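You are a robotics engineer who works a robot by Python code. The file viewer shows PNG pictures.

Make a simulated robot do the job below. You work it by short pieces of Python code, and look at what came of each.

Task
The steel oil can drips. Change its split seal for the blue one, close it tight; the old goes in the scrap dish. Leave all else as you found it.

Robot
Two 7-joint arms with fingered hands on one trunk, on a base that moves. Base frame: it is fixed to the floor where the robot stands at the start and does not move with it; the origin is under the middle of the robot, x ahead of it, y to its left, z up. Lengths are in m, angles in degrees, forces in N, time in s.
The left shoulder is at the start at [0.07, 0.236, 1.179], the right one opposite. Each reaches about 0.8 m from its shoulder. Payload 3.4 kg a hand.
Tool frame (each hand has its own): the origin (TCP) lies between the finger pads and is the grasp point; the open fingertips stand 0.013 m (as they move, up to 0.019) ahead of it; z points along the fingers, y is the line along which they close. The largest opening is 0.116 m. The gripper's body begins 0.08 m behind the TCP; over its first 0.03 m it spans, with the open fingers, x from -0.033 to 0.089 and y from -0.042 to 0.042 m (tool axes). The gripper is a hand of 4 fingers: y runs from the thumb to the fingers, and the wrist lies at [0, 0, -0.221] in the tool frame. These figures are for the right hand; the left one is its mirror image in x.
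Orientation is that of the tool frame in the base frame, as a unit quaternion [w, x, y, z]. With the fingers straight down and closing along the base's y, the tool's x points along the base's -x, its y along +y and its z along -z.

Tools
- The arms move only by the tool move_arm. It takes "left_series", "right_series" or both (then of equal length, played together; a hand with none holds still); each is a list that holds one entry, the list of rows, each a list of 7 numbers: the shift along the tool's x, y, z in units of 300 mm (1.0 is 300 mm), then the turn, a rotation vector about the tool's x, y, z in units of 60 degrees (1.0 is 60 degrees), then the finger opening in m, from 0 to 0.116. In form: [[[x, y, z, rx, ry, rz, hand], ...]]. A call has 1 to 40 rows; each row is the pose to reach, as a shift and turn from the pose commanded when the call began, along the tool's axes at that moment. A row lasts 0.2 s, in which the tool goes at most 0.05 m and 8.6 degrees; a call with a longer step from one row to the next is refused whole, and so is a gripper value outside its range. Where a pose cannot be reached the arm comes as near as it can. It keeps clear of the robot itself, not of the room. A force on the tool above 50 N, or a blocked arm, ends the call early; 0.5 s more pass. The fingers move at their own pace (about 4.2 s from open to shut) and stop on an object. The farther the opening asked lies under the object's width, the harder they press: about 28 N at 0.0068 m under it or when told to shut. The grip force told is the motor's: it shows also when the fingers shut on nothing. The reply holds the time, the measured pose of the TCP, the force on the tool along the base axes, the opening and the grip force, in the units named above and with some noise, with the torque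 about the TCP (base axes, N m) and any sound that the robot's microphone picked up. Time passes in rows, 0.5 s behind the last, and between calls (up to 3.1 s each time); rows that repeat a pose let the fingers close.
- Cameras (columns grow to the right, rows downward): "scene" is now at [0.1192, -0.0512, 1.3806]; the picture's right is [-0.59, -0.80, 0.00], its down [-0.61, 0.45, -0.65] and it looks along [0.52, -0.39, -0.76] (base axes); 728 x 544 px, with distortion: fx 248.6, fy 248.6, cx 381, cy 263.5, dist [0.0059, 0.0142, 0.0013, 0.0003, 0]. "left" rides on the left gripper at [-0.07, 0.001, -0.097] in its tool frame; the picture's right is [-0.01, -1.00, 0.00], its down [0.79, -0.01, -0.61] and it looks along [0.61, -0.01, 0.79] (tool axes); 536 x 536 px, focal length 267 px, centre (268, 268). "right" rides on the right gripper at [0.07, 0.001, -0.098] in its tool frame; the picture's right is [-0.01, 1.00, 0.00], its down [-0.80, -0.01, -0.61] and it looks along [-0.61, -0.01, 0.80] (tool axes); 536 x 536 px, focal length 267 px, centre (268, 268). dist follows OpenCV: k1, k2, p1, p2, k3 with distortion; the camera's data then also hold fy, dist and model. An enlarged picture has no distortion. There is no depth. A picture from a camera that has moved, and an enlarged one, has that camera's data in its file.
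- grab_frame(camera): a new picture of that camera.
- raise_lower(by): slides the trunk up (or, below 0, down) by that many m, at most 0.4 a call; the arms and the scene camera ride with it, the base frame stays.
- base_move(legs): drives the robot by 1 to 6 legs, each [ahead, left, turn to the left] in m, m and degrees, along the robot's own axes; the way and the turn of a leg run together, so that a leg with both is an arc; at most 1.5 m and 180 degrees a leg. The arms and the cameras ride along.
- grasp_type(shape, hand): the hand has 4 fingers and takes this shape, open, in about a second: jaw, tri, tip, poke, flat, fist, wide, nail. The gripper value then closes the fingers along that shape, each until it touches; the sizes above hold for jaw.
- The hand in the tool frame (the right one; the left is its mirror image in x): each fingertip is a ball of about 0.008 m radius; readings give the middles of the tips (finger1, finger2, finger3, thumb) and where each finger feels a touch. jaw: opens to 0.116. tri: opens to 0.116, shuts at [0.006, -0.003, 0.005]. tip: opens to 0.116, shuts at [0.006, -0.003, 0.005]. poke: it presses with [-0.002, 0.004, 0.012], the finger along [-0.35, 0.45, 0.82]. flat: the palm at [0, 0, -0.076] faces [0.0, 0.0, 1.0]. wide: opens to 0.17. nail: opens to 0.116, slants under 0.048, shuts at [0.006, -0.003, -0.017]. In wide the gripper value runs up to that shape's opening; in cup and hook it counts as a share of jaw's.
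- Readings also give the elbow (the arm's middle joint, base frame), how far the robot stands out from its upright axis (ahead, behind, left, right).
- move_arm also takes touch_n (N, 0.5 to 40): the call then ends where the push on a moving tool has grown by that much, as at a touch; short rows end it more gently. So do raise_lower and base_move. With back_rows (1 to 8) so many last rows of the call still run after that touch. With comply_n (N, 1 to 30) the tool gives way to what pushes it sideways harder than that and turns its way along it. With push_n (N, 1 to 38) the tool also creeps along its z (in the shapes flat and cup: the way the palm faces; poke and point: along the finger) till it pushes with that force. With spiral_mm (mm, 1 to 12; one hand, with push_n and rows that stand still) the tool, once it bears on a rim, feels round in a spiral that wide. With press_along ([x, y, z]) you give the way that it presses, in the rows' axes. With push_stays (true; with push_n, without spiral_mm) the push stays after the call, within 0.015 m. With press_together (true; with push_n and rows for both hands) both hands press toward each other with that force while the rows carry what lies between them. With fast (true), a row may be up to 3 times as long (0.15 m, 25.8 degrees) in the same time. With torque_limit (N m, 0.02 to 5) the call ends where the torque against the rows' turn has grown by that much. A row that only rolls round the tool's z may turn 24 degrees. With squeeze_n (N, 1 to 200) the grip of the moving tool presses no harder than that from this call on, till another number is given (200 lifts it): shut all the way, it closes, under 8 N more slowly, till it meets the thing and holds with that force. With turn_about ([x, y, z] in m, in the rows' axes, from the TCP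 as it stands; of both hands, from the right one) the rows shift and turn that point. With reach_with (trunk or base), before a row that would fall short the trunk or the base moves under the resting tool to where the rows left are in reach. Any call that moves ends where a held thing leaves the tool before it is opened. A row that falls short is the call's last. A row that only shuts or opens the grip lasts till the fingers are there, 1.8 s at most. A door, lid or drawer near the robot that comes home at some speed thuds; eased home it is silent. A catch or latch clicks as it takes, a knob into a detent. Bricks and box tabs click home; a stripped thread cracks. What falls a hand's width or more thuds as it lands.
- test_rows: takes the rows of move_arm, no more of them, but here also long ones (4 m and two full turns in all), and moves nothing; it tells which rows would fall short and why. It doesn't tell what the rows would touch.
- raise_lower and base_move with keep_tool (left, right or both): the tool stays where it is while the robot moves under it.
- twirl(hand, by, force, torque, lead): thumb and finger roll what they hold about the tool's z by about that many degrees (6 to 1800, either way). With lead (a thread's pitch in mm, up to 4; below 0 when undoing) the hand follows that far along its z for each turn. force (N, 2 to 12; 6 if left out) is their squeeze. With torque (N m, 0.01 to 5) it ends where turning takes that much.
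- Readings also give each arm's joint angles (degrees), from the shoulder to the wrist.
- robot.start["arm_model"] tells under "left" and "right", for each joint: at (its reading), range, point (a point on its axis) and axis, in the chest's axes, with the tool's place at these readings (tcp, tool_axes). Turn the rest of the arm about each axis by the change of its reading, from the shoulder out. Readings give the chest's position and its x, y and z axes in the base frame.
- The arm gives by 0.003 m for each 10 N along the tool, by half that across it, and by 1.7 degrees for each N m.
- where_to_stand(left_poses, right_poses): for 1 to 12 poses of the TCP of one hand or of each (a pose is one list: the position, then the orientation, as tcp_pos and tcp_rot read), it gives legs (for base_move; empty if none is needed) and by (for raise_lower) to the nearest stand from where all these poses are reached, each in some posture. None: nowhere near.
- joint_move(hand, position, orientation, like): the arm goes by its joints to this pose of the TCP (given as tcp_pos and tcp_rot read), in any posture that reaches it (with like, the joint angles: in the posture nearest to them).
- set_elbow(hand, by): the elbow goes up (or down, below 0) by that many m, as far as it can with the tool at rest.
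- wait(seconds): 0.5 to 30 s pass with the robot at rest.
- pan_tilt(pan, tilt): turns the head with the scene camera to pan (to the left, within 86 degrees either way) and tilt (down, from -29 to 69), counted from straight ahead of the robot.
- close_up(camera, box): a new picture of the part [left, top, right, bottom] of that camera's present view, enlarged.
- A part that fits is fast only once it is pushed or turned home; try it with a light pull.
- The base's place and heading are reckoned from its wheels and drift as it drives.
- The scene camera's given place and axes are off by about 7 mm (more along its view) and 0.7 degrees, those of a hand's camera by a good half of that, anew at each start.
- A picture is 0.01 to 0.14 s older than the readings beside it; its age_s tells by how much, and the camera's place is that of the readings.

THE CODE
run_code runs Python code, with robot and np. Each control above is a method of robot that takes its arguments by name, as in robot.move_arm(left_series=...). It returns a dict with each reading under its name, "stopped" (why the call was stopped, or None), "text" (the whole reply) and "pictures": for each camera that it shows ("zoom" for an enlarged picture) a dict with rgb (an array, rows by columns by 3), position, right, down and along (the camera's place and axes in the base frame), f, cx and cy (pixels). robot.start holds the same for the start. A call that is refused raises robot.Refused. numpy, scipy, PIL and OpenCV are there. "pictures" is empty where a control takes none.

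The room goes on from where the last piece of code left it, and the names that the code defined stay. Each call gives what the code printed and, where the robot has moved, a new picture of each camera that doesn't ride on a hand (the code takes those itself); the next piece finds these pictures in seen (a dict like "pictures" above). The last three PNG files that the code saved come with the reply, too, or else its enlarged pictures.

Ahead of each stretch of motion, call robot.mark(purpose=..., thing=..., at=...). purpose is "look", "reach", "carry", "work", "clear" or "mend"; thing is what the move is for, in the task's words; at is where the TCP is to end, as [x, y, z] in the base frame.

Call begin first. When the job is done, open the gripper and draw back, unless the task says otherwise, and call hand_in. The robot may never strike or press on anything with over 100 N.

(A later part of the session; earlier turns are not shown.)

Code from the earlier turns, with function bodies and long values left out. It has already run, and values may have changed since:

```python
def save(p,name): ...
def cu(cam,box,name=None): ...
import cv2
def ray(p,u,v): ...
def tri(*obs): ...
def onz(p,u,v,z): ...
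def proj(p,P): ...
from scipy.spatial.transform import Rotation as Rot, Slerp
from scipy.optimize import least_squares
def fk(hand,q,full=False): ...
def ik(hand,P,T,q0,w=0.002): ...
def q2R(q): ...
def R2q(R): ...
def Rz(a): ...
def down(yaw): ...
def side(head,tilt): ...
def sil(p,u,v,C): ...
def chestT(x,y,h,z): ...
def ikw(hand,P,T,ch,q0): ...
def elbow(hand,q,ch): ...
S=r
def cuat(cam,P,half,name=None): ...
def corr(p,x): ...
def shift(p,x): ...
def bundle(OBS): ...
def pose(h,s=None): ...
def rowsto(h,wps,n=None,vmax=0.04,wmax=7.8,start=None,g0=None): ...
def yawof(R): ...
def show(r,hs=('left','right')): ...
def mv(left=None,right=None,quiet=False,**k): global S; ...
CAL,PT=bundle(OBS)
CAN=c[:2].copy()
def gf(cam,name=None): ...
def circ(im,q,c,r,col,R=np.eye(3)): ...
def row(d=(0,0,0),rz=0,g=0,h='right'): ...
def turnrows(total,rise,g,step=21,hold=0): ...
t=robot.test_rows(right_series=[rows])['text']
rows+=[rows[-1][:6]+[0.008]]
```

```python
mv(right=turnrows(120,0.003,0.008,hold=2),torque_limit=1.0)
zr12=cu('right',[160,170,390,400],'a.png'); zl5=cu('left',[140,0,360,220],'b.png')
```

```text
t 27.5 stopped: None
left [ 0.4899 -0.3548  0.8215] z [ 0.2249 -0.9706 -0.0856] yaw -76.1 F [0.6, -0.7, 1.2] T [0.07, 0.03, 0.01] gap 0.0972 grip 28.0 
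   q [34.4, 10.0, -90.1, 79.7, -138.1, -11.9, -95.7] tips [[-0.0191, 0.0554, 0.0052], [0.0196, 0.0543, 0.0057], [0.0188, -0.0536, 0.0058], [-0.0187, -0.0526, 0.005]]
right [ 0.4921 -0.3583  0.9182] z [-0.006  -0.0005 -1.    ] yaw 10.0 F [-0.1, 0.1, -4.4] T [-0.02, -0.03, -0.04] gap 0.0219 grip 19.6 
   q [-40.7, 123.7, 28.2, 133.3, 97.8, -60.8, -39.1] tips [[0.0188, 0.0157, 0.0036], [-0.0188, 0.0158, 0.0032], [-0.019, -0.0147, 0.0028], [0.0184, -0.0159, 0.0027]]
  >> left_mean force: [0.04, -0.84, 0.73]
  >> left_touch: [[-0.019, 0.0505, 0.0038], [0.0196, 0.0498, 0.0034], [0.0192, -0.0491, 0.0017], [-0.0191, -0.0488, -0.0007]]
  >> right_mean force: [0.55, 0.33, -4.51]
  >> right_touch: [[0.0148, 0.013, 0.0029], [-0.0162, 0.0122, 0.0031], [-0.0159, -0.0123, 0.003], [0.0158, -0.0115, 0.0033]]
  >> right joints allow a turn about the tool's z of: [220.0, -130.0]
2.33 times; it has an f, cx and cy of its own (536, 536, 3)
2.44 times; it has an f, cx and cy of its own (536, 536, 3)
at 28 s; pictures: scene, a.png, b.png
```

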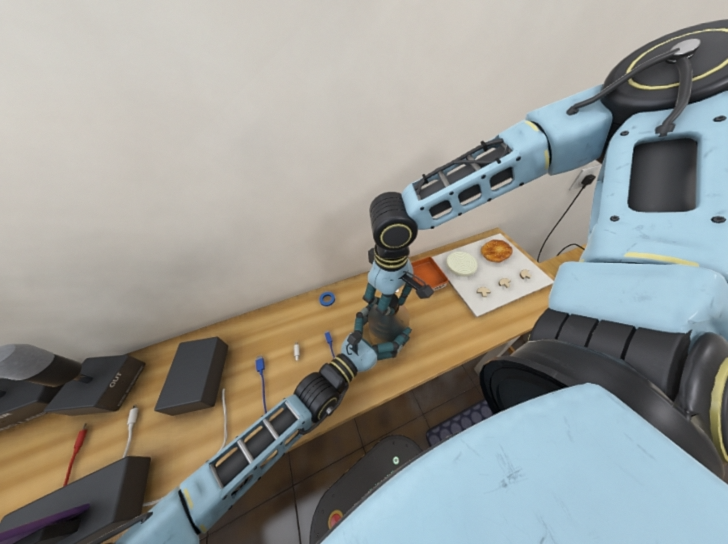

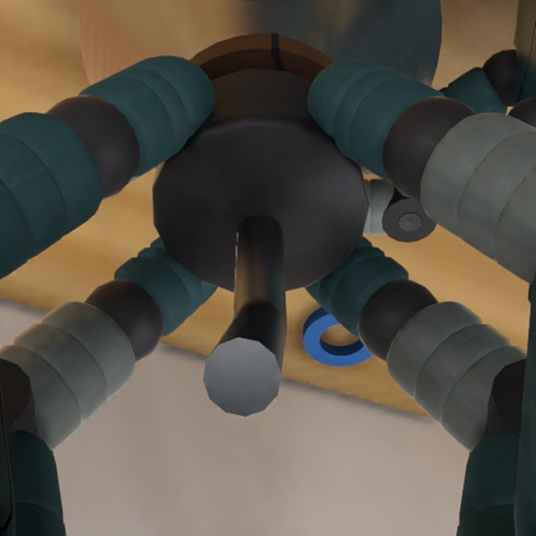

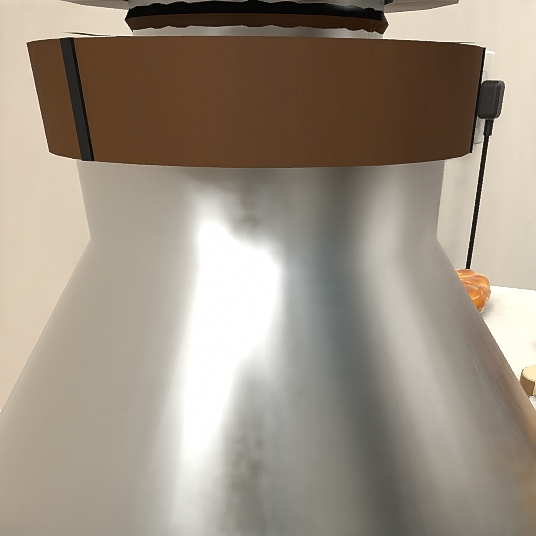

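```python
mv(right=turnrows(125,0.0013,0.008,hold=2),torque_limit=1.0)
zr12=cu('right',[160,170,390,400],'a.png'); zl5=cu('left',[140,0,360,220],'b.png')
```

```text
t 29.9 stopped: None
left [ 0.4899 -0.3547  0.8214] z [ 0.2217 -0.9711 -0.0889] yaw -74.5 F [1.1, -0.8, 0.5] T [0.01, 0.07, -0.02] gap 0.0973 grip 28.1 
   q [34.4, 10.0, -90.1, 79.9, -138.0, -11.7, -95.6] tips [[-0.0191, 0.0554, 0.0052], [0.0196, 0.0543, 0.0057], [0.0188, -0.0536, 0.0058], [-0.0187, -0.0526, 0.005]]
right [ 0.4903 -0.3573  0.9203] z [-0.0097 -0.0025 -1.    ] yaw 135.0 F [-0.9, 1.3, -7.6] T [0.06, -0.03, -0.02] gap 0.0218 grip 19.9 
   q [-44.0, 120.6, 32.6, 133.2, 96.3, -64.7, -163.9] tips [[0.0188, 0.0157, 0.0036], [-0.0188, 0.0158, 0.0032], [-0.019, -0.0147, 0.0028], [0.0184, -0.0159, 0.0027]]
  >> left_mean force: [0.23, -0.89, 0.86]
  >> left_touch: [[-0.0189, 0.05, 0.0036], [0.0192, 0.0502, 0.0037], [0.0187, -0.0483, 0.0029], [-0.0187, -0.0489, -0.0012]]
  >> right_mean force: [-0.07, 0.77, -8.24]
  >> right_touch: [[0.0148, 0.0131, 0.0032], [-0.0164, 0.0118, 0.003], [-0.0146, -0.0131, 0.0033], [0.0164, -0.0125, 0.0031]]
  >> right joints allow a turn about the tool's z of: [340.0, 0.0]
2.33 times; it has an f, cx and cy of its own (536, 536, 3)
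2.44 times; it has an f, cx and cy of its own (536, 536, 3)
at 30 s; pictures: scene, a.png, b.png
```

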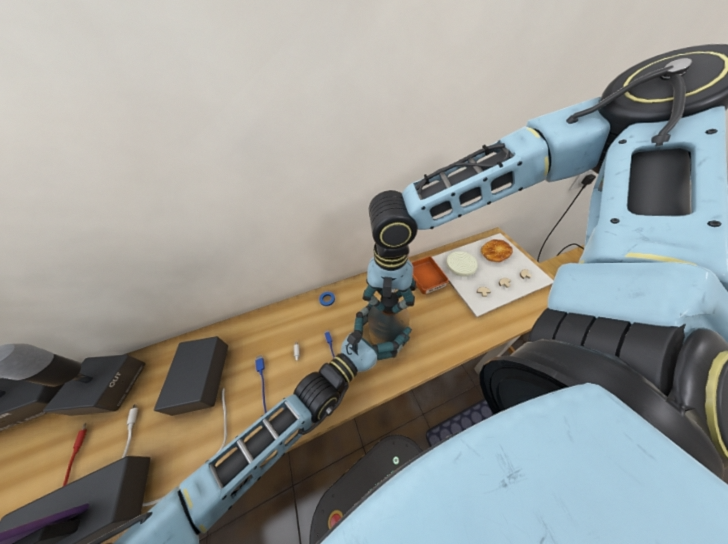

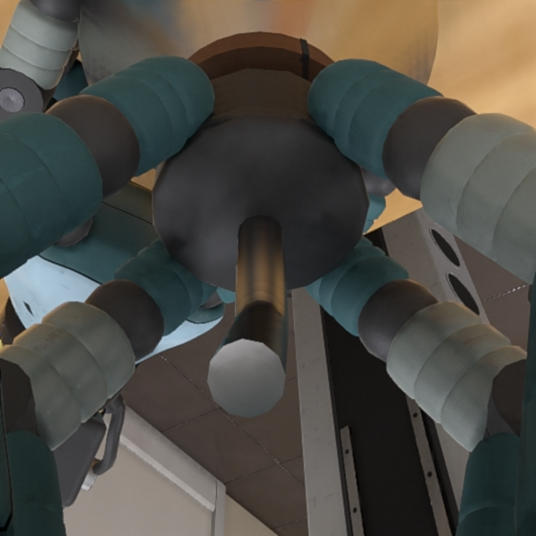

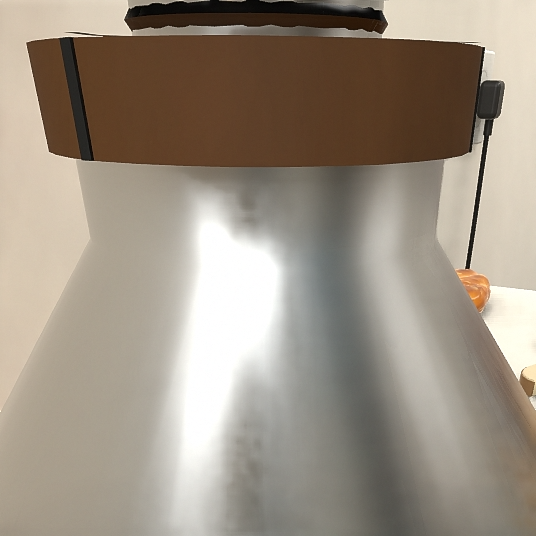

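```python
dz=0.0015/0.3
rows=[[0,0,dz,0,0,0,0.008],[0,0,dz,0,0,0,0.038]]+[[0,0,dz]+r[3:] for r in turnrows(-290,0.0,0.038,step=23)]
rows+=[rows[-1][:6]+[0.008]]*2
mv(right=rows,squeeze_n=20)
if S['stopped'] is None and 0.017<S['right_finger_gap']<0.026:
    mv(right=turnrows(185,0.003,0.008,hold=2),torque_limit=1.0)
zr13=cu('right',[160,170,390,400],'a.png'); zl6=cu('left',[140,0,360,220],'b.png')
```

```text
t 35.2 stopped: None
left [ 0.4904 -0.3537  0.8227] z [ 0.221  -0.9715 -0.0856] yaw -76.2 F [0.0, -0.4, -0.3] T [0.03, -0.02, -0.02] gap 0.0973 grip 28.6 
   q [34.5, 10.0, -90.4, 79.6, -138.1, -12.0, -95.5] tips [[-0.0184, 0.0545, 0.0058], [0.0196, 0.0543, 0.0057], [0.0188, -0.0536, 0.0058], [-0.0187, -0.0526, 0.005]]
right [ 0.4905 -0.3571  0.9208] z [-0.0063  0.0006 -1.    ] yaw -154.8 F [-0.3, 0.5, -0.6] T [-0.01, 0.0, 0.05] gap 0.0164 grip 20.2 
   q [-33.8, 132.7, 19.9, 133.3, 104.4, -52.2, 123.4] tips [[0.019, 0.0148, 0.0042], [-0.0191, 0.0158, 0.0041], [-0.0187, -0.0164, 0.0038], [0.0199, -0.0135, 0.0038]]
  >> left_mean force: [0.41, -0.27, -0.28]
  >> left_touch: [[-0.0193, 0.0498, 0.0044], [0.0192, 0.0498, 0.0043], [0.0197, -0.0488, 0.0024], [-0.0191, -0.0485, -0.0014]]
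  >> right_mean force: [-0.27, 0.36, 0.0]
  >> right_touch: [[0.0153, 0.0122, 0.004], [-0.0147, 0.0127, 0.0036], [-0.0152, -0.0129, 0.0035], [0.0153, -0.0112, 0.0042]]
  >> right joints allow a turn about the tool's z of: [50.0, -290.0]
2.33 times; it has an f, cx and cy of its own (536, 536, 3)
2.44 times; it has an f, cx and cy of its own (536, 536, 3)
at 35 s; pictures: scene, a.png, b.png
```

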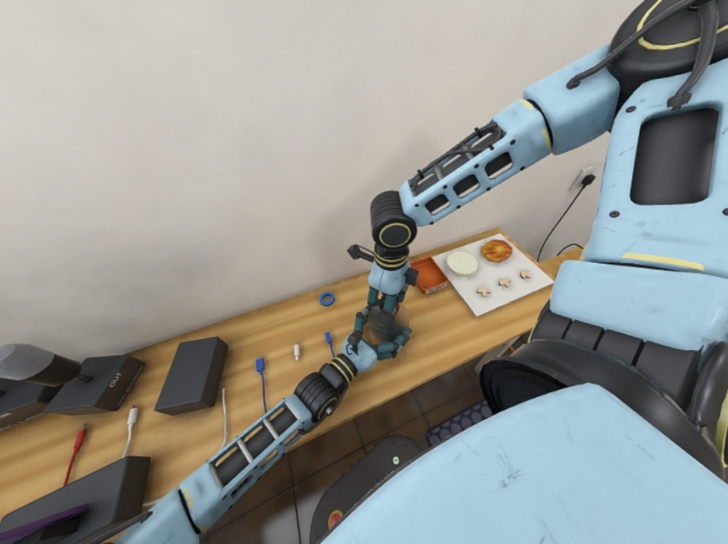

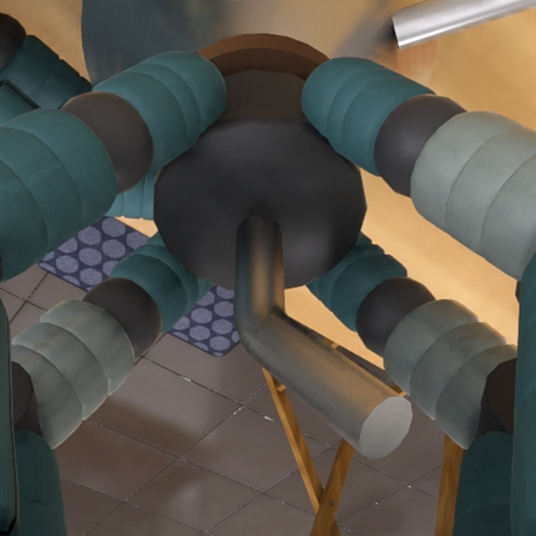

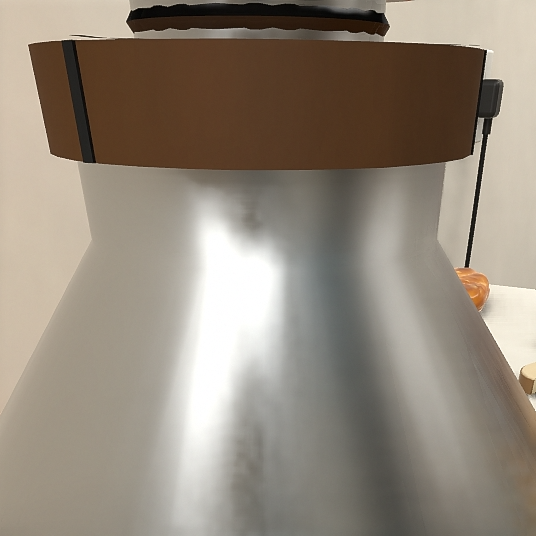

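```python
mv(right=turnrows(180,0.003,0.008,hold=2),torque_limit=1.0)
zr13=cu('right',[160,170,390,400],'a.png'); zl6=cu('left',[140,0,360,220],'b.png')
```

```text
t 39.0 stopped: None
left [ 0.4904 -0.3536  0.8226] z [ 0.2199 -0.9718 -0.0847] yaw -75.5 F [0.8, -0.2, 0.4] T [-0.01, 0.03, -0.01] gap 0.0972 grip 28.2 
   q [34.5, 9.9, -90.4, 79.5, -138.1, -12.3, -95.5] tips [[-0.0184, 0.0545, 0.0058], [0.0196, 0.0543, 0.0057], [0.0188, -0.0536, 0.0058], [-0.0187, -0.0526, 0.005]]
right [ 0.4903 -0.3573  0.9215] z [-0.0043  0.0011 -1.    ] yaw 25.3 F [-0.9, 0.6, 0.6] T [0.0, 0.01, 0.03] gap 0.0165 grip 20.2 
   q [-40.5, 122.5, 29.2, 133.5, 98.1, -62.3, -54.7] tips [[0.019, 0.0148, 0.0042], [-0.0191, 0.0158, 0.0041], [-0.0187, -0.0164, 0.0038], [0.0185, -0.0141, 0.0034]]
  >> left_mean force: [0.41, 0.01, 0.06]
  >> left_touch: [[-0.0188, 0.0503, 0.0042], [0.019, 0.0498, 0.0043], [0.018, -0.0491, 0.0023], [-0.0187, -0.0489, -0.0019]]
  >> right_mean force: [-0.53, 0.15, -0.76]
  >> right_touch: [[0.0151, 0.0111, 0.0036], [-0.0141, 0.0132, 0.004], [-0.0145, -0.0129, 0.0038], [0.0164, -0.0111, 0.005]]
  >> right joints allow a turn about the tool's z of: [230.0, -110.0]
2.33 times; it has an f, cx and cy of its own (536, 536, 3)
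2.44 times; it has an f, cx and cy of its own (536, 536, 3)
at 39 s; pictures: scene, a.png, b.png
```

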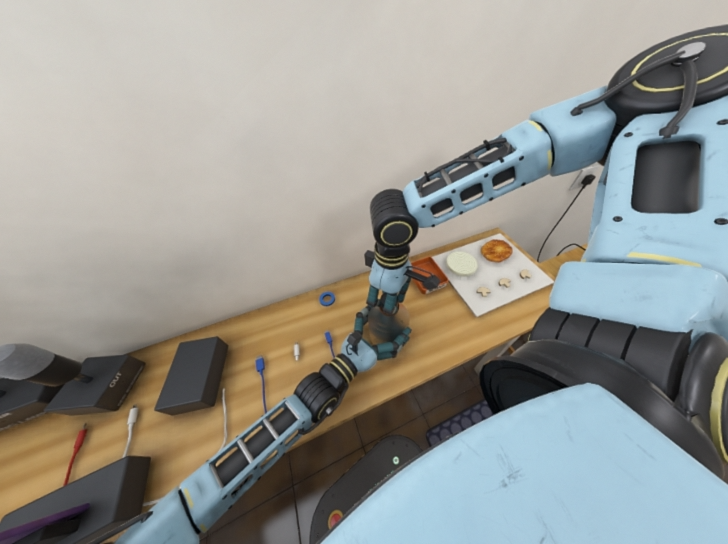

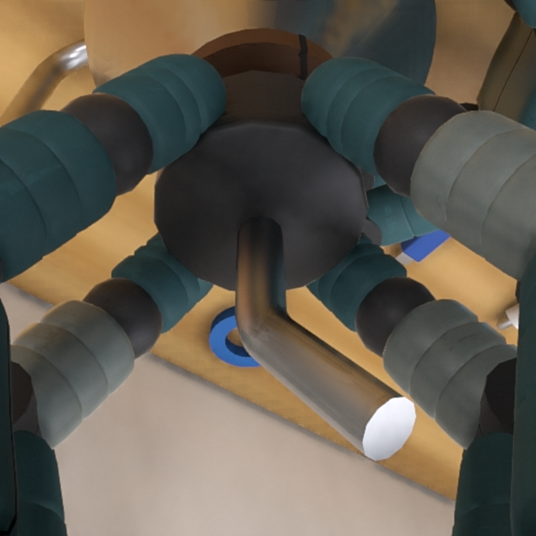

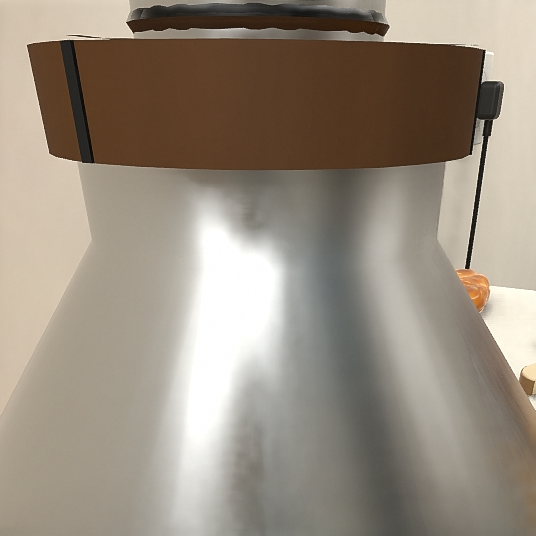

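```python
FREE=pose('right')
robot.mark(purpose='carry',thing='cap of the oil can',at=[0.4905,-0.357,0.96])
mv(right=[row((0,0,d),0,0.008) for d in (0.0015,0.003,0.005,0.009,0.014,0.02,0.026,0.032)],touch_n=4)
zr14=cu('right',[160,120,390,350],'a.png'); zl7=cu('left',[140,0,360,220],'b.png'); zs7=cuat('scene',np.r_[CAN,0.92],40,'c.png')
```

```text
t 41.3 stopped: None
left [ 0.4903 -0.3536  0.8226] z [ 0.2219 -0.9714 -0.0845] yaw -76.8 F [0.6, 0.7, 0.1] T [-0.01, -0.05, -0.03] gap 0.0972 grip 28.2 
   q [34.4, 9.9, -90.4, 79.5, -138.1, -12.3, -95.5] tips [[-0.0184, 0.0545, 0.0058], [0.0196, 0.0543, 0.0057], [0.0188, -0.0536, 0.0058], [-0.0187, -0.0526, 0.005]]
right [ 0.4919 -0.3552  0.9544] z [-0.0043  0.0011 -1.    ] yaw 25.2 F [-0.5, 0.5, 0.2] T [-0.03, -0.01, 0.01] gap 0.0165 grip 19.7 
   q [-35.6, 121.0, 31.0, 133.8, 103.1, -67.1, -56.6] tips [[0.019, 0.0148, 0.0042], [-0.0191, 0.0158, 0.0041], [-0.0187, -0.0164, 0.0038], [0.0185, -0.0141, 0.0034]]
  >> left_touch: [[-0.0195, 0.0503, 0.0041], [0.0184, 0.0501, 0.0042], [0.0189, -0.0489, 0.0021], [-0.0183, -0.0495, -0.0012]]
  >> right_touch: [[0.0149, 0.0122, 0.0035], [-0.0149, 0.0127, 0.0041], [-0.0149, -0.0127, 0.0031], [0.0153, -0.0108, 0.0039]]
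  >> right joints allow a turn about the tool's z of: [240.0, -110.0]
2.33 times; it has an f, cx and cy of its own (536, 536, 3)
2.44 times; it has an f, cx and cy of its own (536, 536, 3)
6.80 times; it has an f, cx and cy of its own (543, 728, 3)
at 41 s; pictures: scene, a.png, b.png, c.png
```

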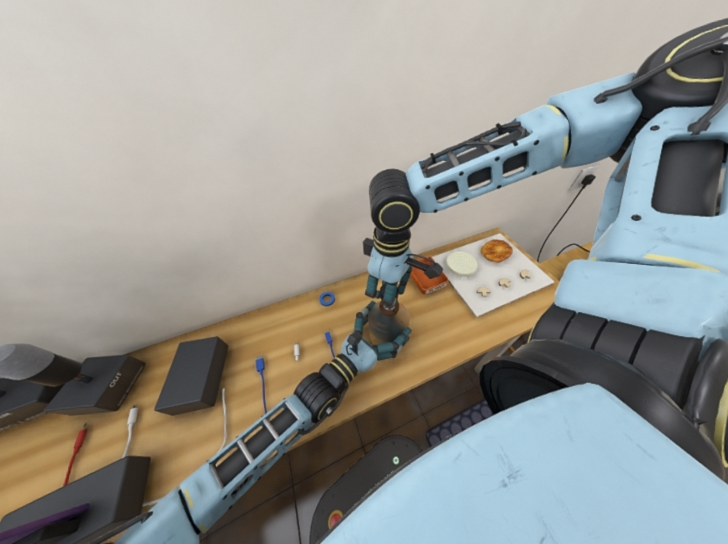

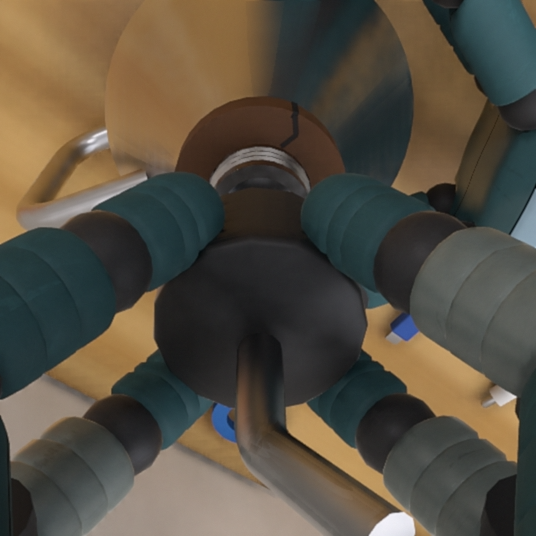

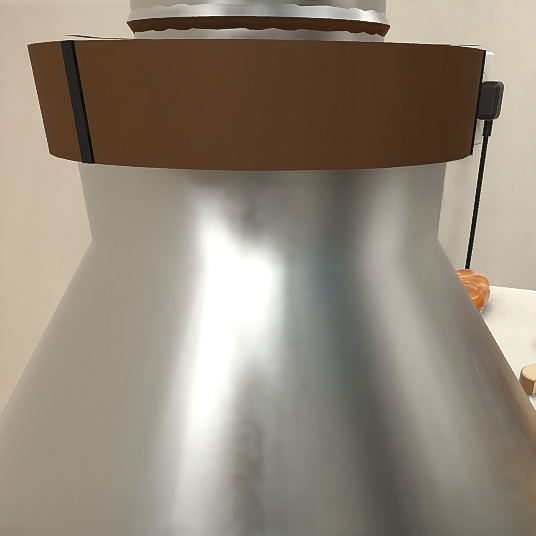

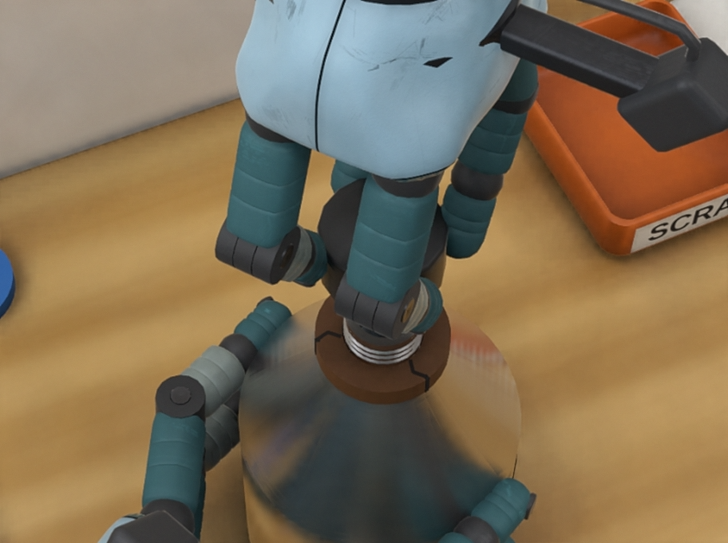

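```python
REST=np.array([0.415,-0.50])
wp=[([0.45,-0.44,0.955],down(25),0.008),(np.r_[REST,0.88],down(25),0.008),(np.r_[REST,0.795],down(25),0.008)]
rows=rowsto('right',wp,g0=0.008,vmax=0.035)
print(len(rows),robot.test_rows(right_series=[rows])['text'])
P0,R0=pose('right')
def longrows(wps): 
    P0,R0=pose('right')
    return [[float(x) for x in np.r_[R0.T@(np.array(P)-P0)/0.3,np.degrees(Rot.from_matrix(R0.T@R).as_rotvec())/60,g]] for P,R,g in wps]
print(robot.test_rows(right_series=[longrows(wp+[(np.r_[REST,0.77],down(25),0.008),(np.r_[REST,0.95],down(25),0.008),(np.r_[CAN,0.95],down(25),0.008),(np.r_[CAN,0.9],down(25),0.008),([0.56,-0.56,0.95],down(25),0.008),([0.56,-0.56,0.79],down(78),0.008),([0.68,-0.277,0.9],down(-12),0.008),([0.68,-0.277,0.77],down(-12),0.008)])])['text'])
```

```text
10 every row is in reach
right fingertips at the last pose, as now bent (base frame): [[0.39, -0.497, 0.791], [0.424, -0.48, 0.791], [0.438, -0.509, 0.791], [0.402, -0.523, 0.791]]
right hand would fall short: row 10, 11 (row 10: joint 1, 2 at its end (1 is at the shoulder); short by 0.07 m and 19.0 degrees; another posture of the arm reaches the last pose; with reach_with the robot looks for a place from which the rows are in reach)
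right fingertips at the last pose, as now bent (base frame): [[0.664, -0.262, 0.765], [0.701, -0.269, 0.765], [0.695, -0.3, 0.765], [0.658, -0.29, 0.765]]
at 41 s; pictures: scene
```

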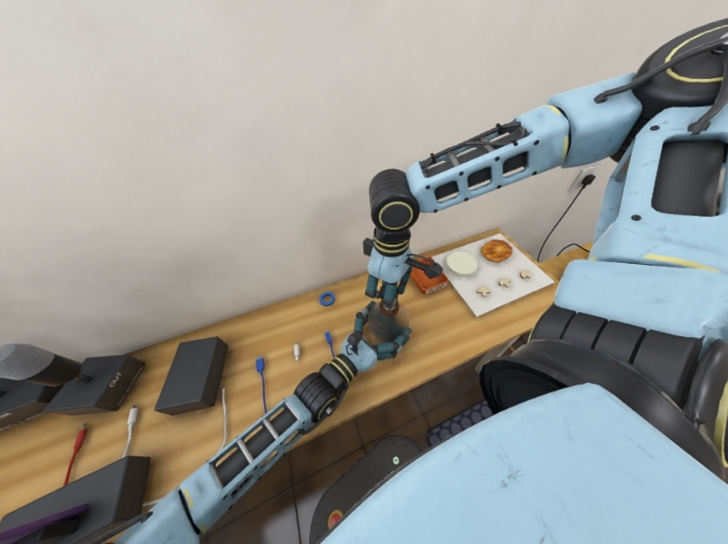

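```python
robot.mark(purpose='carry',thing='cap of the oil can',at=[0.415,-0.50,0.777])
wp=[([0.455,-0.43,0.957],down(25),0.008),(np.r_[REST,0.88],down(25),0.008),(np.r_[REST,0.80],down(25),0.008)]
mv(right=rowsto('right',wp,g0=0.008,vmax=0.035))
print(S['right_elbow'])
pr15=gf('right','a.png'); zs8=cuat('scene',np.r_[CAN,0.90],25,'b.png'); zs9=cuat('scene',np.r_[REST,0.79],40,'c.png')
```

```text
t 43.9 stopped: None
left [ 0.4901 -0.3535  0.8226] z [ 0.22   -0.972  -0.0825] yaw -76.7 F [0.3, -0.7, 0.0] T [-0.03, -0.01, -0.04] gap 0.0972 grip 27.6 
   q [34.6, 10.0, -90.5, 79.4, -138.0, -12.4, -95.4] tips [[-0.0184, 0.0545, 0.0058], [0.0196, 0.0543, 0.0057], [0.0188, -0.0536, 0.0058], [-0.0175, -0.0528, 0.005]]
right [ 0.4127 -0.5018  0.8001] z [-0.0026 -0.0067 -1.    ] yaw 25.0 F [0.5, 0.3, 0.1] T [0.0, 0.01, -0.01] gap 0.0165 grip 19.8 
   q [-44.6, 52.9, 23.7, 130.9, 53.0, -88.4, -95.1] tips [[0.019, 0.0148, 0.0042], [-0.0191, 0.0158, 0.0041], [-0.0187, -0.0164, 0.0038], [0.0185, -0.0141, 0.0034]]
  >> left_touch: [[-0.0194, 0.0501, 0.0039], [0.0193, 0.0502, 0.0032], [0.0181, -0.049, 0.0015], [-0.0193, -0.0496, -0.0009]]
  >> right_touch: [[0.0149, 0.0123, 0.0038], [-0.0147, 0.0126, 0.0041], [-0.0146, -0.0133, 0.0037], [0.0148, -0.0113, 0.0042]]
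  >> right joints allow a turn about the tool's z of: [300.0, -80.0]
[0.1176, -0.578, 1.0502]
10.88 times; it has an f, cx and cy of its own (543, 728, 3)
6.79 times; it has an f, cx and cy of its own (543, 728, 3)
at 44 s; pictures: scene, a.png, b.png, c.png
```

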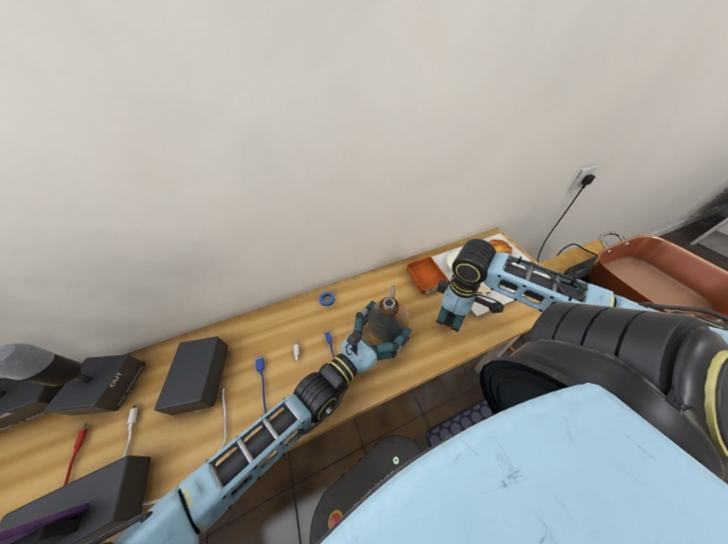

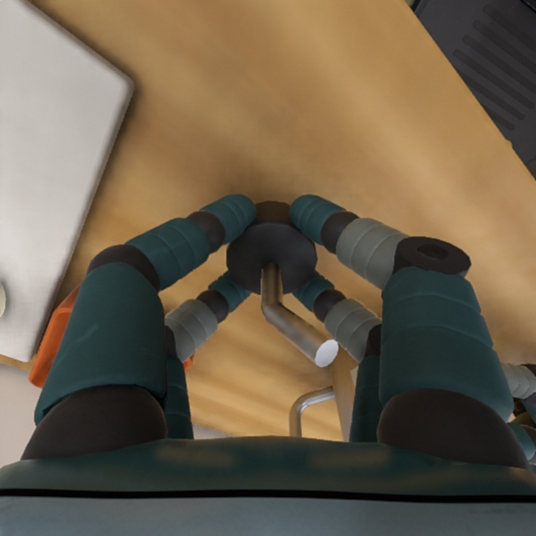

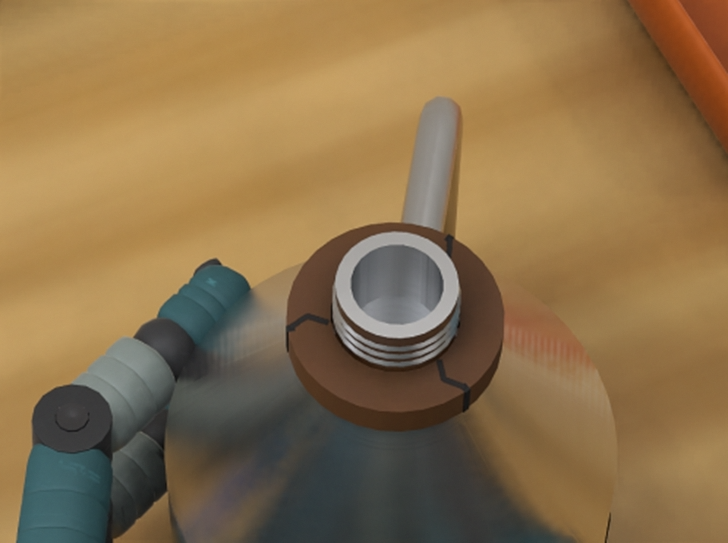

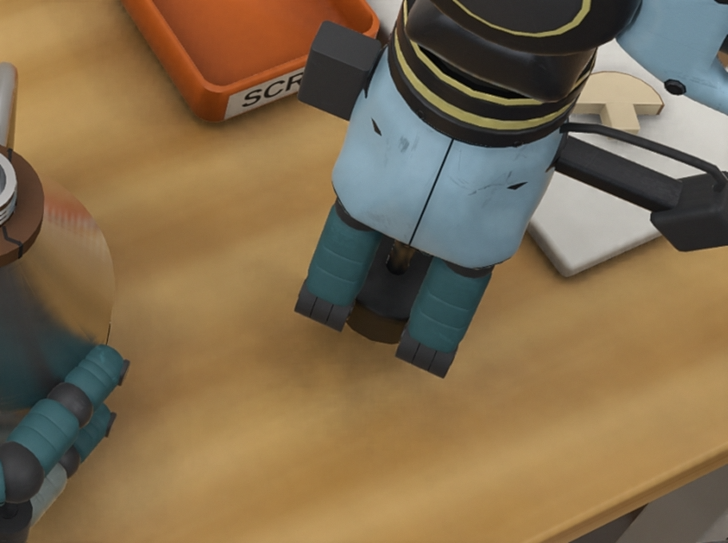

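```python
ds=[0.005,0.010,0.015,0.018]+list(np.arange(0.020,0.0321,0.0012))
mv(right=[row((0,0,-d),0,0.008) for d in ds],touch_n=2.5)
zr15=cu('right',[160,170,390,400],'a.png')
```

```text
t 46.6 stopped: stopped in row 11 (right hand): the force on the tool changed by as much as was asked; the commanded pose now lies on the row's line, as far along as the tool got
left [ 0.4901 -0.3535  0.8226] z [ 0.22   -0.972  -0.0825] yaw -76.7 F [-0.2, 0.0, -0.8] T [-0.04, -0.03, 0.01] gap 0.0971 grip 28.2 
   q [34.7, 9.9, -90.6, 79.3, -138.0, -12.5, -95.3] tips [[-0.0184, 0.0545, 0.0058], [0.0196, 0.0543, 0.0057], [0.0188, -0.0536, 0.0058], [-0.0175, -0.0528, 0.005]]
right [ 0.4139 -0.503   0.7766] z [-0.0007 -0.0063 -1.    ] yaw 24.8 F [-0.5, 0.2, -0.6] T [-0.03, -0.02, 0.01] gap 0.0165 grip 20.2 
   q [-43.5, 53.0, 19.3, 127.8, 50.6, -84.6, -95.4] tips [[0.019, 0.0148, 0.0042], [-0.0191, 0.0158, 0.0041], [-0.0187, -0.0164, 0.0038], [0.0185, -0.0141, 0.0034]]
  >> left_touch: [[-0.0193, 0.0504, 0.0039], [0.0188, 0.0499, 0.004], [0.0191, -0.048, 0.0026], [-0.0184, -0.0494, -0.0016]]
  >> right_touch: [[0.0142, 0.0109, 0.0043], [-0.0147, 0.0128, 0.0034], [-0.015, -0.0129, 0.0034], [0.0144, -0.0111, 0.0042]]
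  >> right joints allow a turn about the tool's z of: [230.0, -90.0]
  >> stopped in row 11 (right hand): the force on the tool changed by as much as was asked; the commanded pose now lies on the row's line, as far along as the tool got
2.33 times; it has an f, cx and cy of its own (536, 536, 3)
at 47 s; pictures: scene, a.png
```

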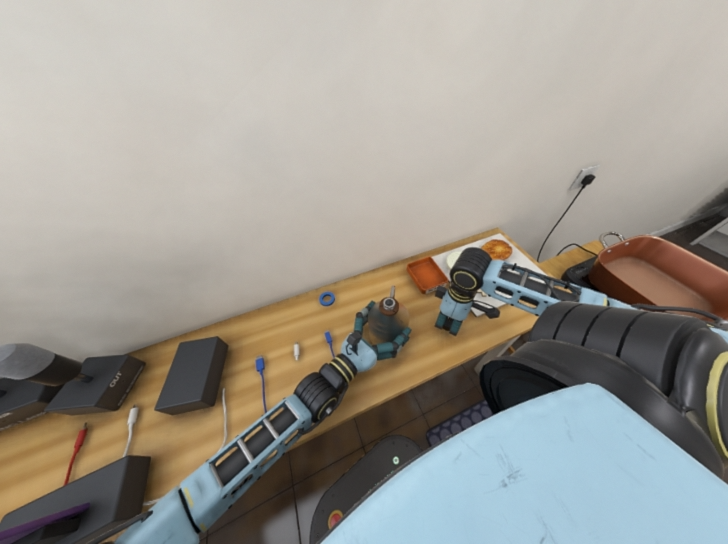

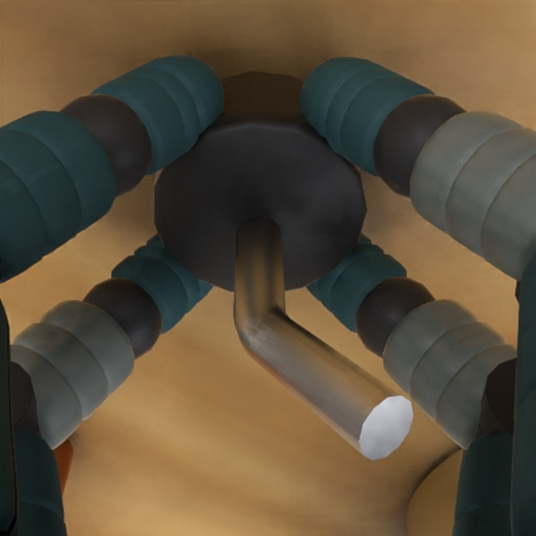

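```python
CAPREST=pose('right')
robot.mark(purpose='clear',thing='cap of the oil can',at=[0.414,-0.503,0.87])
P=CAPREST[0]
wp=[(np.r_[P[:2],0.80],down(25),0.052),(np.r_[P[:2],0.865],down(25),0.052),([0.45,-0.44,0.945],down(52),0.05),([0.491,-0.357,0.94],down(78),0.048)]
rows=[[0,0,0,0,0,0,0.04]]+rowsto('right',wp,g0=0.04,vmax=0.03)
t=robot.test_rows(right_series=[rows])['text']; print(t,len(rows))
if t.startswith('every'):
    mv(right=rows[:1],quiet=True)
    robot.mark(purpose='reach',thing='split seal',at=[0.491,-0.357,0.899])
    mv(right=rows[1:]); print(S['right_elbow'])
    pr16=gf('right','a.png'); zr16=cuat('right',np.r_[CAN,0.90],70,'b.png'); zs10=cuat('scene',[0.48,-0.53,0.79],50,'c.png')
```

```text
every row is in reach
right fingertips at the last pose, as now bent (base frame): [[0.472, -0.372, 0.936], [0.479, -0.335, 0.936], [0.51, -0.342, 0.936], [0.501, -0.378, 0.936]] 13
t 50.8 stopped: None
left [ 0.4901 -0.3537  0.8225] z [ 0.2219 -0.9714 -0.0845] yaw -76.8 F [-0.4, 0.5, 0.4] T [-0.04, -0.04, 0.01] gap 0.0971 grip 28.0 
   q [34.5, 9.9, -90.4, 79.4, -138.0, -12.4, -95.5] tips [[-0.0184, 0.0545, 0.0058], [0.0196, 0.0543, 0.0057], [0.0188, -0.0536, 0.0058], [-0.0201, -0.053, 0.0048]]
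right [ 0.4907 -0.3574  0.9408] z [-0.0053  0.0034 -1.    ] yaw 78.0 F [0.3, -0.8, -0.3] T [0.0, -0.03, 0.01] gap 0.0484 grip 0.0 
   q [-42.6, 117.7, 36.0, 133.9, 98.4, -69.2, -107.7] tips [[0.0186, 0.0326, 0.0039], [-0.019, 0.0317, 0.0047], [-0.0191, -0.0322, 0.0058], [0.0194, -0.032, 0.0048]]
  >> left_touch: [[-0.0189, 0.0497, 0.0038], [0.0193, 0.0507, 0.0035], [0.019, -0.0492, 0.0019], [-0.0185, -0.0487, -0.0006]]
  >> right joints allow a turn about the tool's z of: [290.0, -60.0]
[0.3235, -0.5893, 1.2641]
3.83 times; it has an f, cx and cy of its own (536, 536, 3)
5.43 times; it has an f, cx and cy of its own (543, 728, 3)
at 51 s; pictures: scene, a.png, b.png, c.png
```

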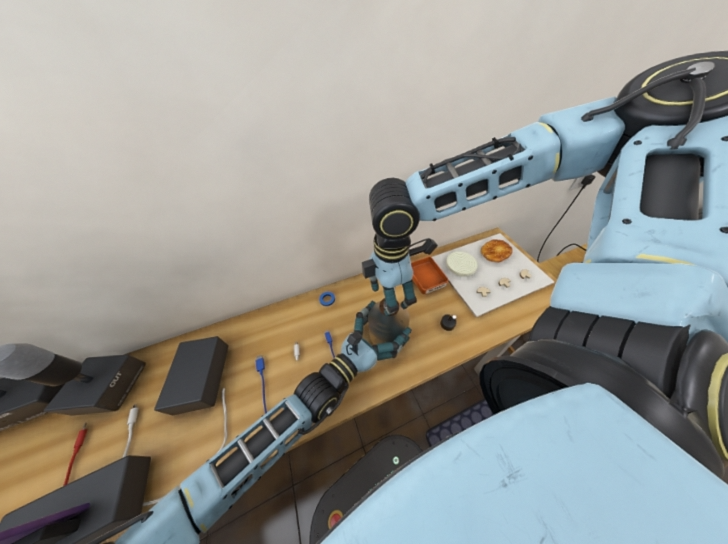

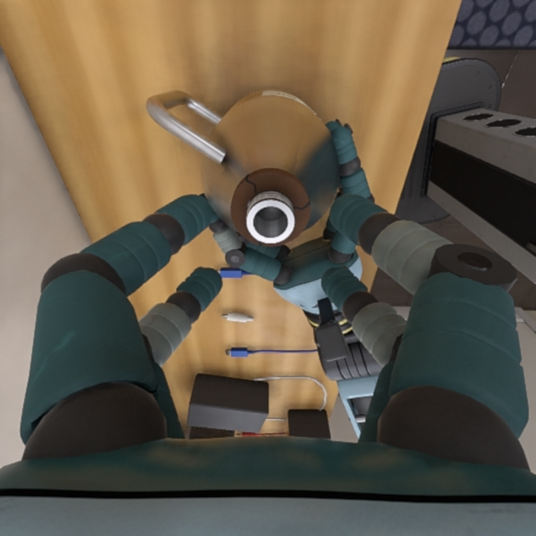

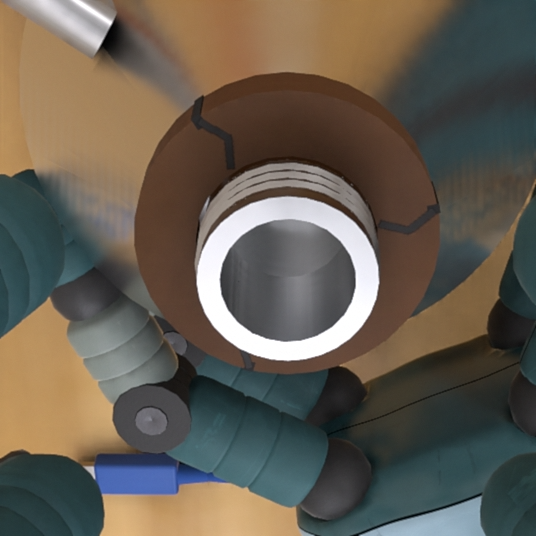

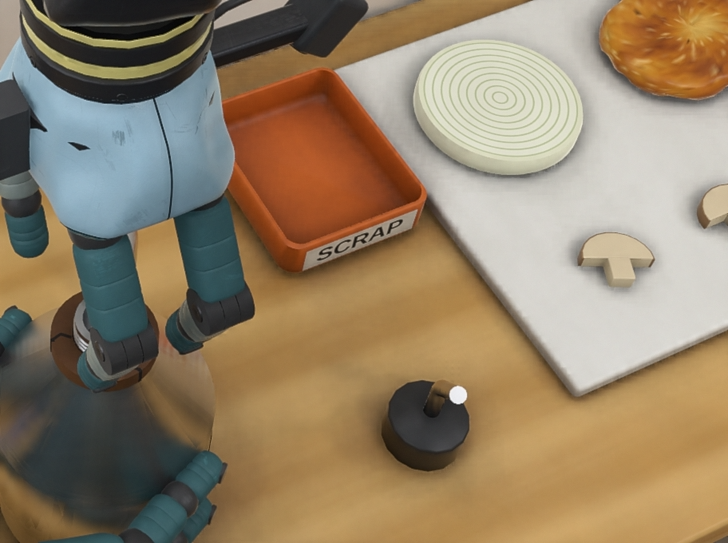

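```python
def fitc(q,pts,z):
    X=np.array([onz(q,u,v,z)[:2] for u,v in pts])
    s=least_squares(lambda x:np.linalg.norm(X-x[:2],axis=1)-x[2],np.r_[X.mean(0),0.015],loss='soft_l1',f_scale=0.0002); return s.x,float(np.std(s.fun))
def contour(mask,pt,inner=False):
    n,lab=cv2.connectedComponents(mask.astype(np.uint8)); m=(lab==lab[pt[1],pt[0]]).astype(np.uint8)
    cs,h=cv2.findContours(m,cv2.RETR_CCOMP,cv2.CHAIN_APPROX_NONE); cs=sorted(cs,key=lambda c:-cv2.contourArea(c))
    return cs[1 if inner else 0][:,0,:].astype(float)
im=np.array(zr16['rgb']).astype(int)
cn=contour(im.min(2)>215,(208,280))
q=corr(zr16,CAL['r']); qs=corr(zs8,CAL['s'])
for z in (0.908,0.910,0.912,0.914): print(z,fitc(q,cn,z),fitc(qs,[(335,284),(458,284),(397,232),(396,337)],z))
for z in (0.897,0.899,0.901): print(z,fitc(q,[(135,235),(440,232),(288,375),(288,88)],z),fitc(qs,[(287,315),(504,315),(397,223),(395,410)],z))
```

```text
0.908 (array([ 0.4922, -0.3569,  0.0128]), 0.0005457041285568567) (array([ 0.4927, -0.3586,  0.0126]), 4.641166936896451e-05)
0.91 (array([ 0.492 , -0.3579,  0.0126]), 0.0005370631914830837) (array([ 0.4917, -0.3578,  0.0125]), 4.621708402054689e-05)
0.912 (array([ 0.4917, -0.3589,  0.0124]), 0.0005284239039442135) (array([ 0.4907, -0.357 ,  0.0125]), 4.60224990189897e-05)
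0.914 (array([ 0.4915, -0.36  ,  0.0122]), 0.0005197863723522619) (array([ 0.4898, -0.3562,  0.0124]), 4.582791344434461e-05)
0.897 (array([ 0.492 , -0.3575,  0.0231]), 0.00019724394946850888) (array([ 0.4923, -0.3583,  0.0225]), 7.542632152287577e-05)
0.899 (array([ 0.4918, -0.3585,  0.0228]), 0.0001944444463685339) (array([ 0.4913, -0.3575,  0.0224]), 7.511721416001082e-05)
0.901 (array([ 0.4916, -0.3594,  0.0224]), 0.00019164608081794548) (array([ 0.4904, -0.3567,  0.0223]), 7.480811258775716e-05)
at 51 s; pictures: none, as the robot has not moved
```

```python
CAN=np.array([0.4912,-0.3576])
rows=rowsto('right',[(np.r_[CAN,0.8985],down(78),0.042)],vmax=0.012)
mv(right=rows)
zl8=cu('left',[90,0,410,320],'a.png'); zr17=cu('right',[160,140,390,370],'b.png')
```

```text
t 52.0 stopped: None
left [ 0.4901 -0.3537  0.8225] z [ 0.22   -0.972  -0.0825] yaw -76.7 F [-0.3, -0.3, -0.6] T [-0.03, -0.03, 0.01] gap 0.0971 grip 28.3 
   q [34.5, 9.9, -90.4, 79.4, -138.1, -12.4, -95.5] tips [[-0.0184, 0.0545, 0.0058], [0.0196, 0.0543, 0.0057], [0.0188, -0.0536, 0.0058], [-0.0201, -0.053, 0.0048]]
right [ 0.4911 -0.3565  0.8974] z [ 0.  0. -1.] yaw 78.0 F [0.0, 0.5, 0.5] T [0.0, 0.04, 0.0] gap 0.0408 grip 0.1 
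   q [-49.0, 120.8, 33.2, 132.7, 91.6, -62.3, -104.9] tips [[0.0192, 0.0297, 0.0052], [-0.0193, 0.0291, 0.0051], [-0.0189, -0.0292, 0.0049], [0.0192, -0.0287, 0.0046]]
  >> left_touch: [[-0.0185, 0.0501, 0.0039], [0.0193, 0.0499, 0.0038], [0.0192, -0.0497, 0.0017], [-0.0188, -0.0492, -0.0018]]
  >> right joints allow a turn about the tool's z of: [280.0, -60.0]
1.68 times; it has an f, cx and cy of its own (536, 536, 3)
2.33 times; it has an f, cx and cy of its own (536, 536, 3)
at 52 s; pictures: scene, a.png, b.png
```

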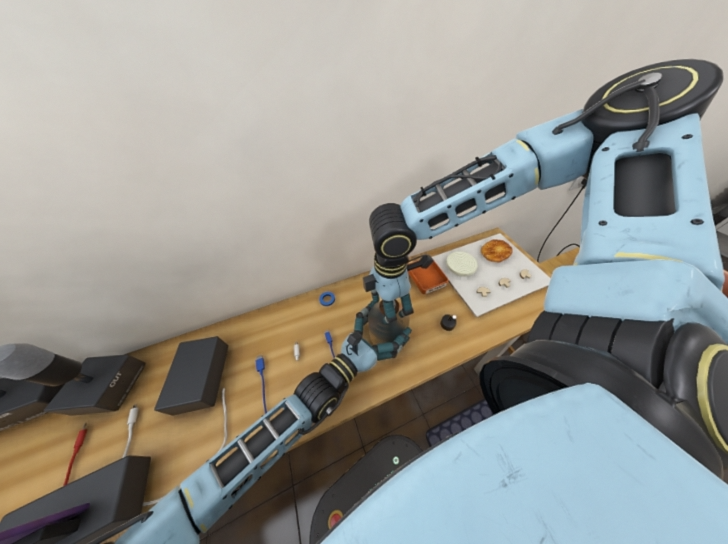

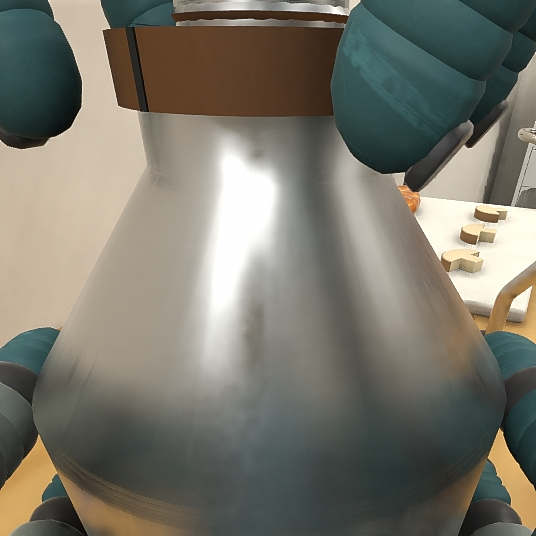

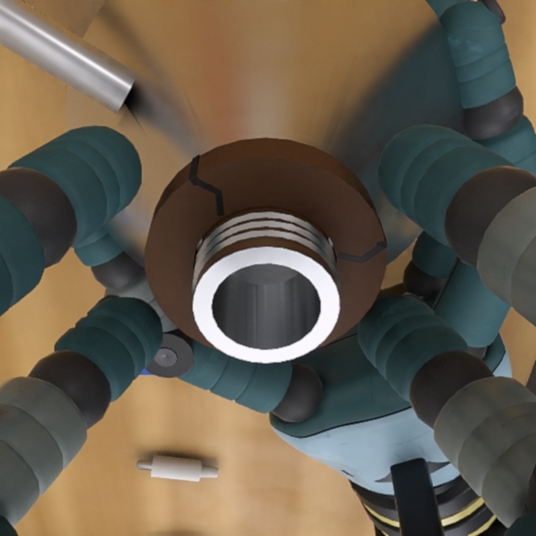

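```python
mv(right=[row((0,-0.0006,0.0003),0,0.012)]*2,squeeze_n=10)
SEALGRIP=pose('right'); zr18=cu('right',[160,140,390,370],'a.png')
if S['stopped'] is None and S['right_finger_gap']>0.02:
    robot.mark(purpose='carry',thing='split seal',at=[0.56,-0.565,0.785])
    mv(right=[row((0,0,d),0,0.012) for d in (0.002,0.005,0.009,0.014,0.019,0.024,0.029,0.034)],touch_n=5)
zl9=cu('left',[90,0,410,320],'b.png'); zr19=cu('right',[160,140,390,370],'c.png')
```

```text
t 53.0 stopped: None
left [ 0.4901 -0.3537  0.8225] z [ 0.2219 -0.9714 -0.0845] yaw -76.8 F [0.2, 0.1, -0.8] T [-0.03, -0.02, 0.03] gap 0.0971 grip 28.4 
   q [34.5, 9.9, -90.4, 79.4, -138.1, -12.4, -95.5] tips [[-0.0184, 0.0545, 0.0058], [0.0196, 0.0543, 0.0057], [0.0188, -0.0536, 0.0058], [-0.0201, -0.053, 0.0048]]
right [ 0.4911 -0.3569  0.8978] z [ 0.0016  0.0013 -1.    ] yaw 77.9 F [0.0, -0.2, 0.5] T [0.03, -0.01, 0.0] gap 0.0263 grip 10.0 
   q [-48.8, 120.6, 33.1, 132.7, 91.6, -62.3, -104.9] tips [[0.019, 0.0194, 0.0037], [-0.0192, 0.0206, 0.0042], [-0.0193, -0.02, 0.0038], [0.0189, -0.0184, 0.004]]
  >> left_touch: [[-0.0188, 0.0496, 0.004], [0.0188, 0.0508, 0.0045], [0.0187, -0.0487, 0.0015], [-0.0191, -0.0499, -0.0011]]
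  >> right_touch: [[0.014, 0.0159, 0.004], [-0.0148, 0.0158, 0.0036], [-0.0148, -0.016, 0.004], [0.015, -0.0161, 0.0037]]
  >> right joints allow a turn about the tool's z of: [280.0, -60.0]
2.33 times; it has an f, cx and cy of its own (536, 536, 3)
t 55.2 stopped: None
left [ 0.4902 -0.3537  0.8225] z [ 0.22   -0.972  -0.0825] yaw -76.7 F [-0.8, 0.1, 0.4] T [-0.04, -0.03, -0.03] gap 0.0971 grip 27.6 
   q [34.5, 9.9, -90.4, 79.4, -138.0, -12.4, -95.5] tips [[-0.0184, 0.0545, 0.0058], [0.0196, 0.0543, 0.0057], [0.0188, -0.0536, 0.0058], [-0.0201, -0.053, 0.0048]]
right [ 0.4908 -0.3567  0.9312] z [ 0.0016  0.0013 -1.    ] yaw 77.9 F [0.3, 0.9, 0.7] T [0.02, -0.01, 0.0] gap 0.0267 grip 9.9 
   q [-43.2, 118.6, 34.7, 134.0, 96.8, -67.4, -107.0] tips [[0.019, 0.0194, 0.0037], [-0.0192, 0.0206, 0.0042], [-0.0193, -0.02, 0.0038], [0.0189, -0.0184, 0.004]]
  >> left_touch: [[-0.0188, 0.0502, 0.0041], [0.0193, 0.0498, 0.0041], [0.0187, -0.0495, 0.0023], [-0.0188, -0.0487, -0.001]]
  >> right_touch: [[0.015, 0.0154, 0.0043], [-0.0143, 0.0158, 0.0036], [-0.0153, -0.0157, 0.004], [0.0154, -0.0143, 0.0035]]
  >> right joints allow a turn about the tool's z of: [290.0, -60.0]
1.68 times; it has an f, cx and cy of its own (536, 536, 3)
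2.33 times; it has an f, cx and cy of its own (536, 536, 3)
at 55 s; pictures: scene, a.png, b.png, c.png
```

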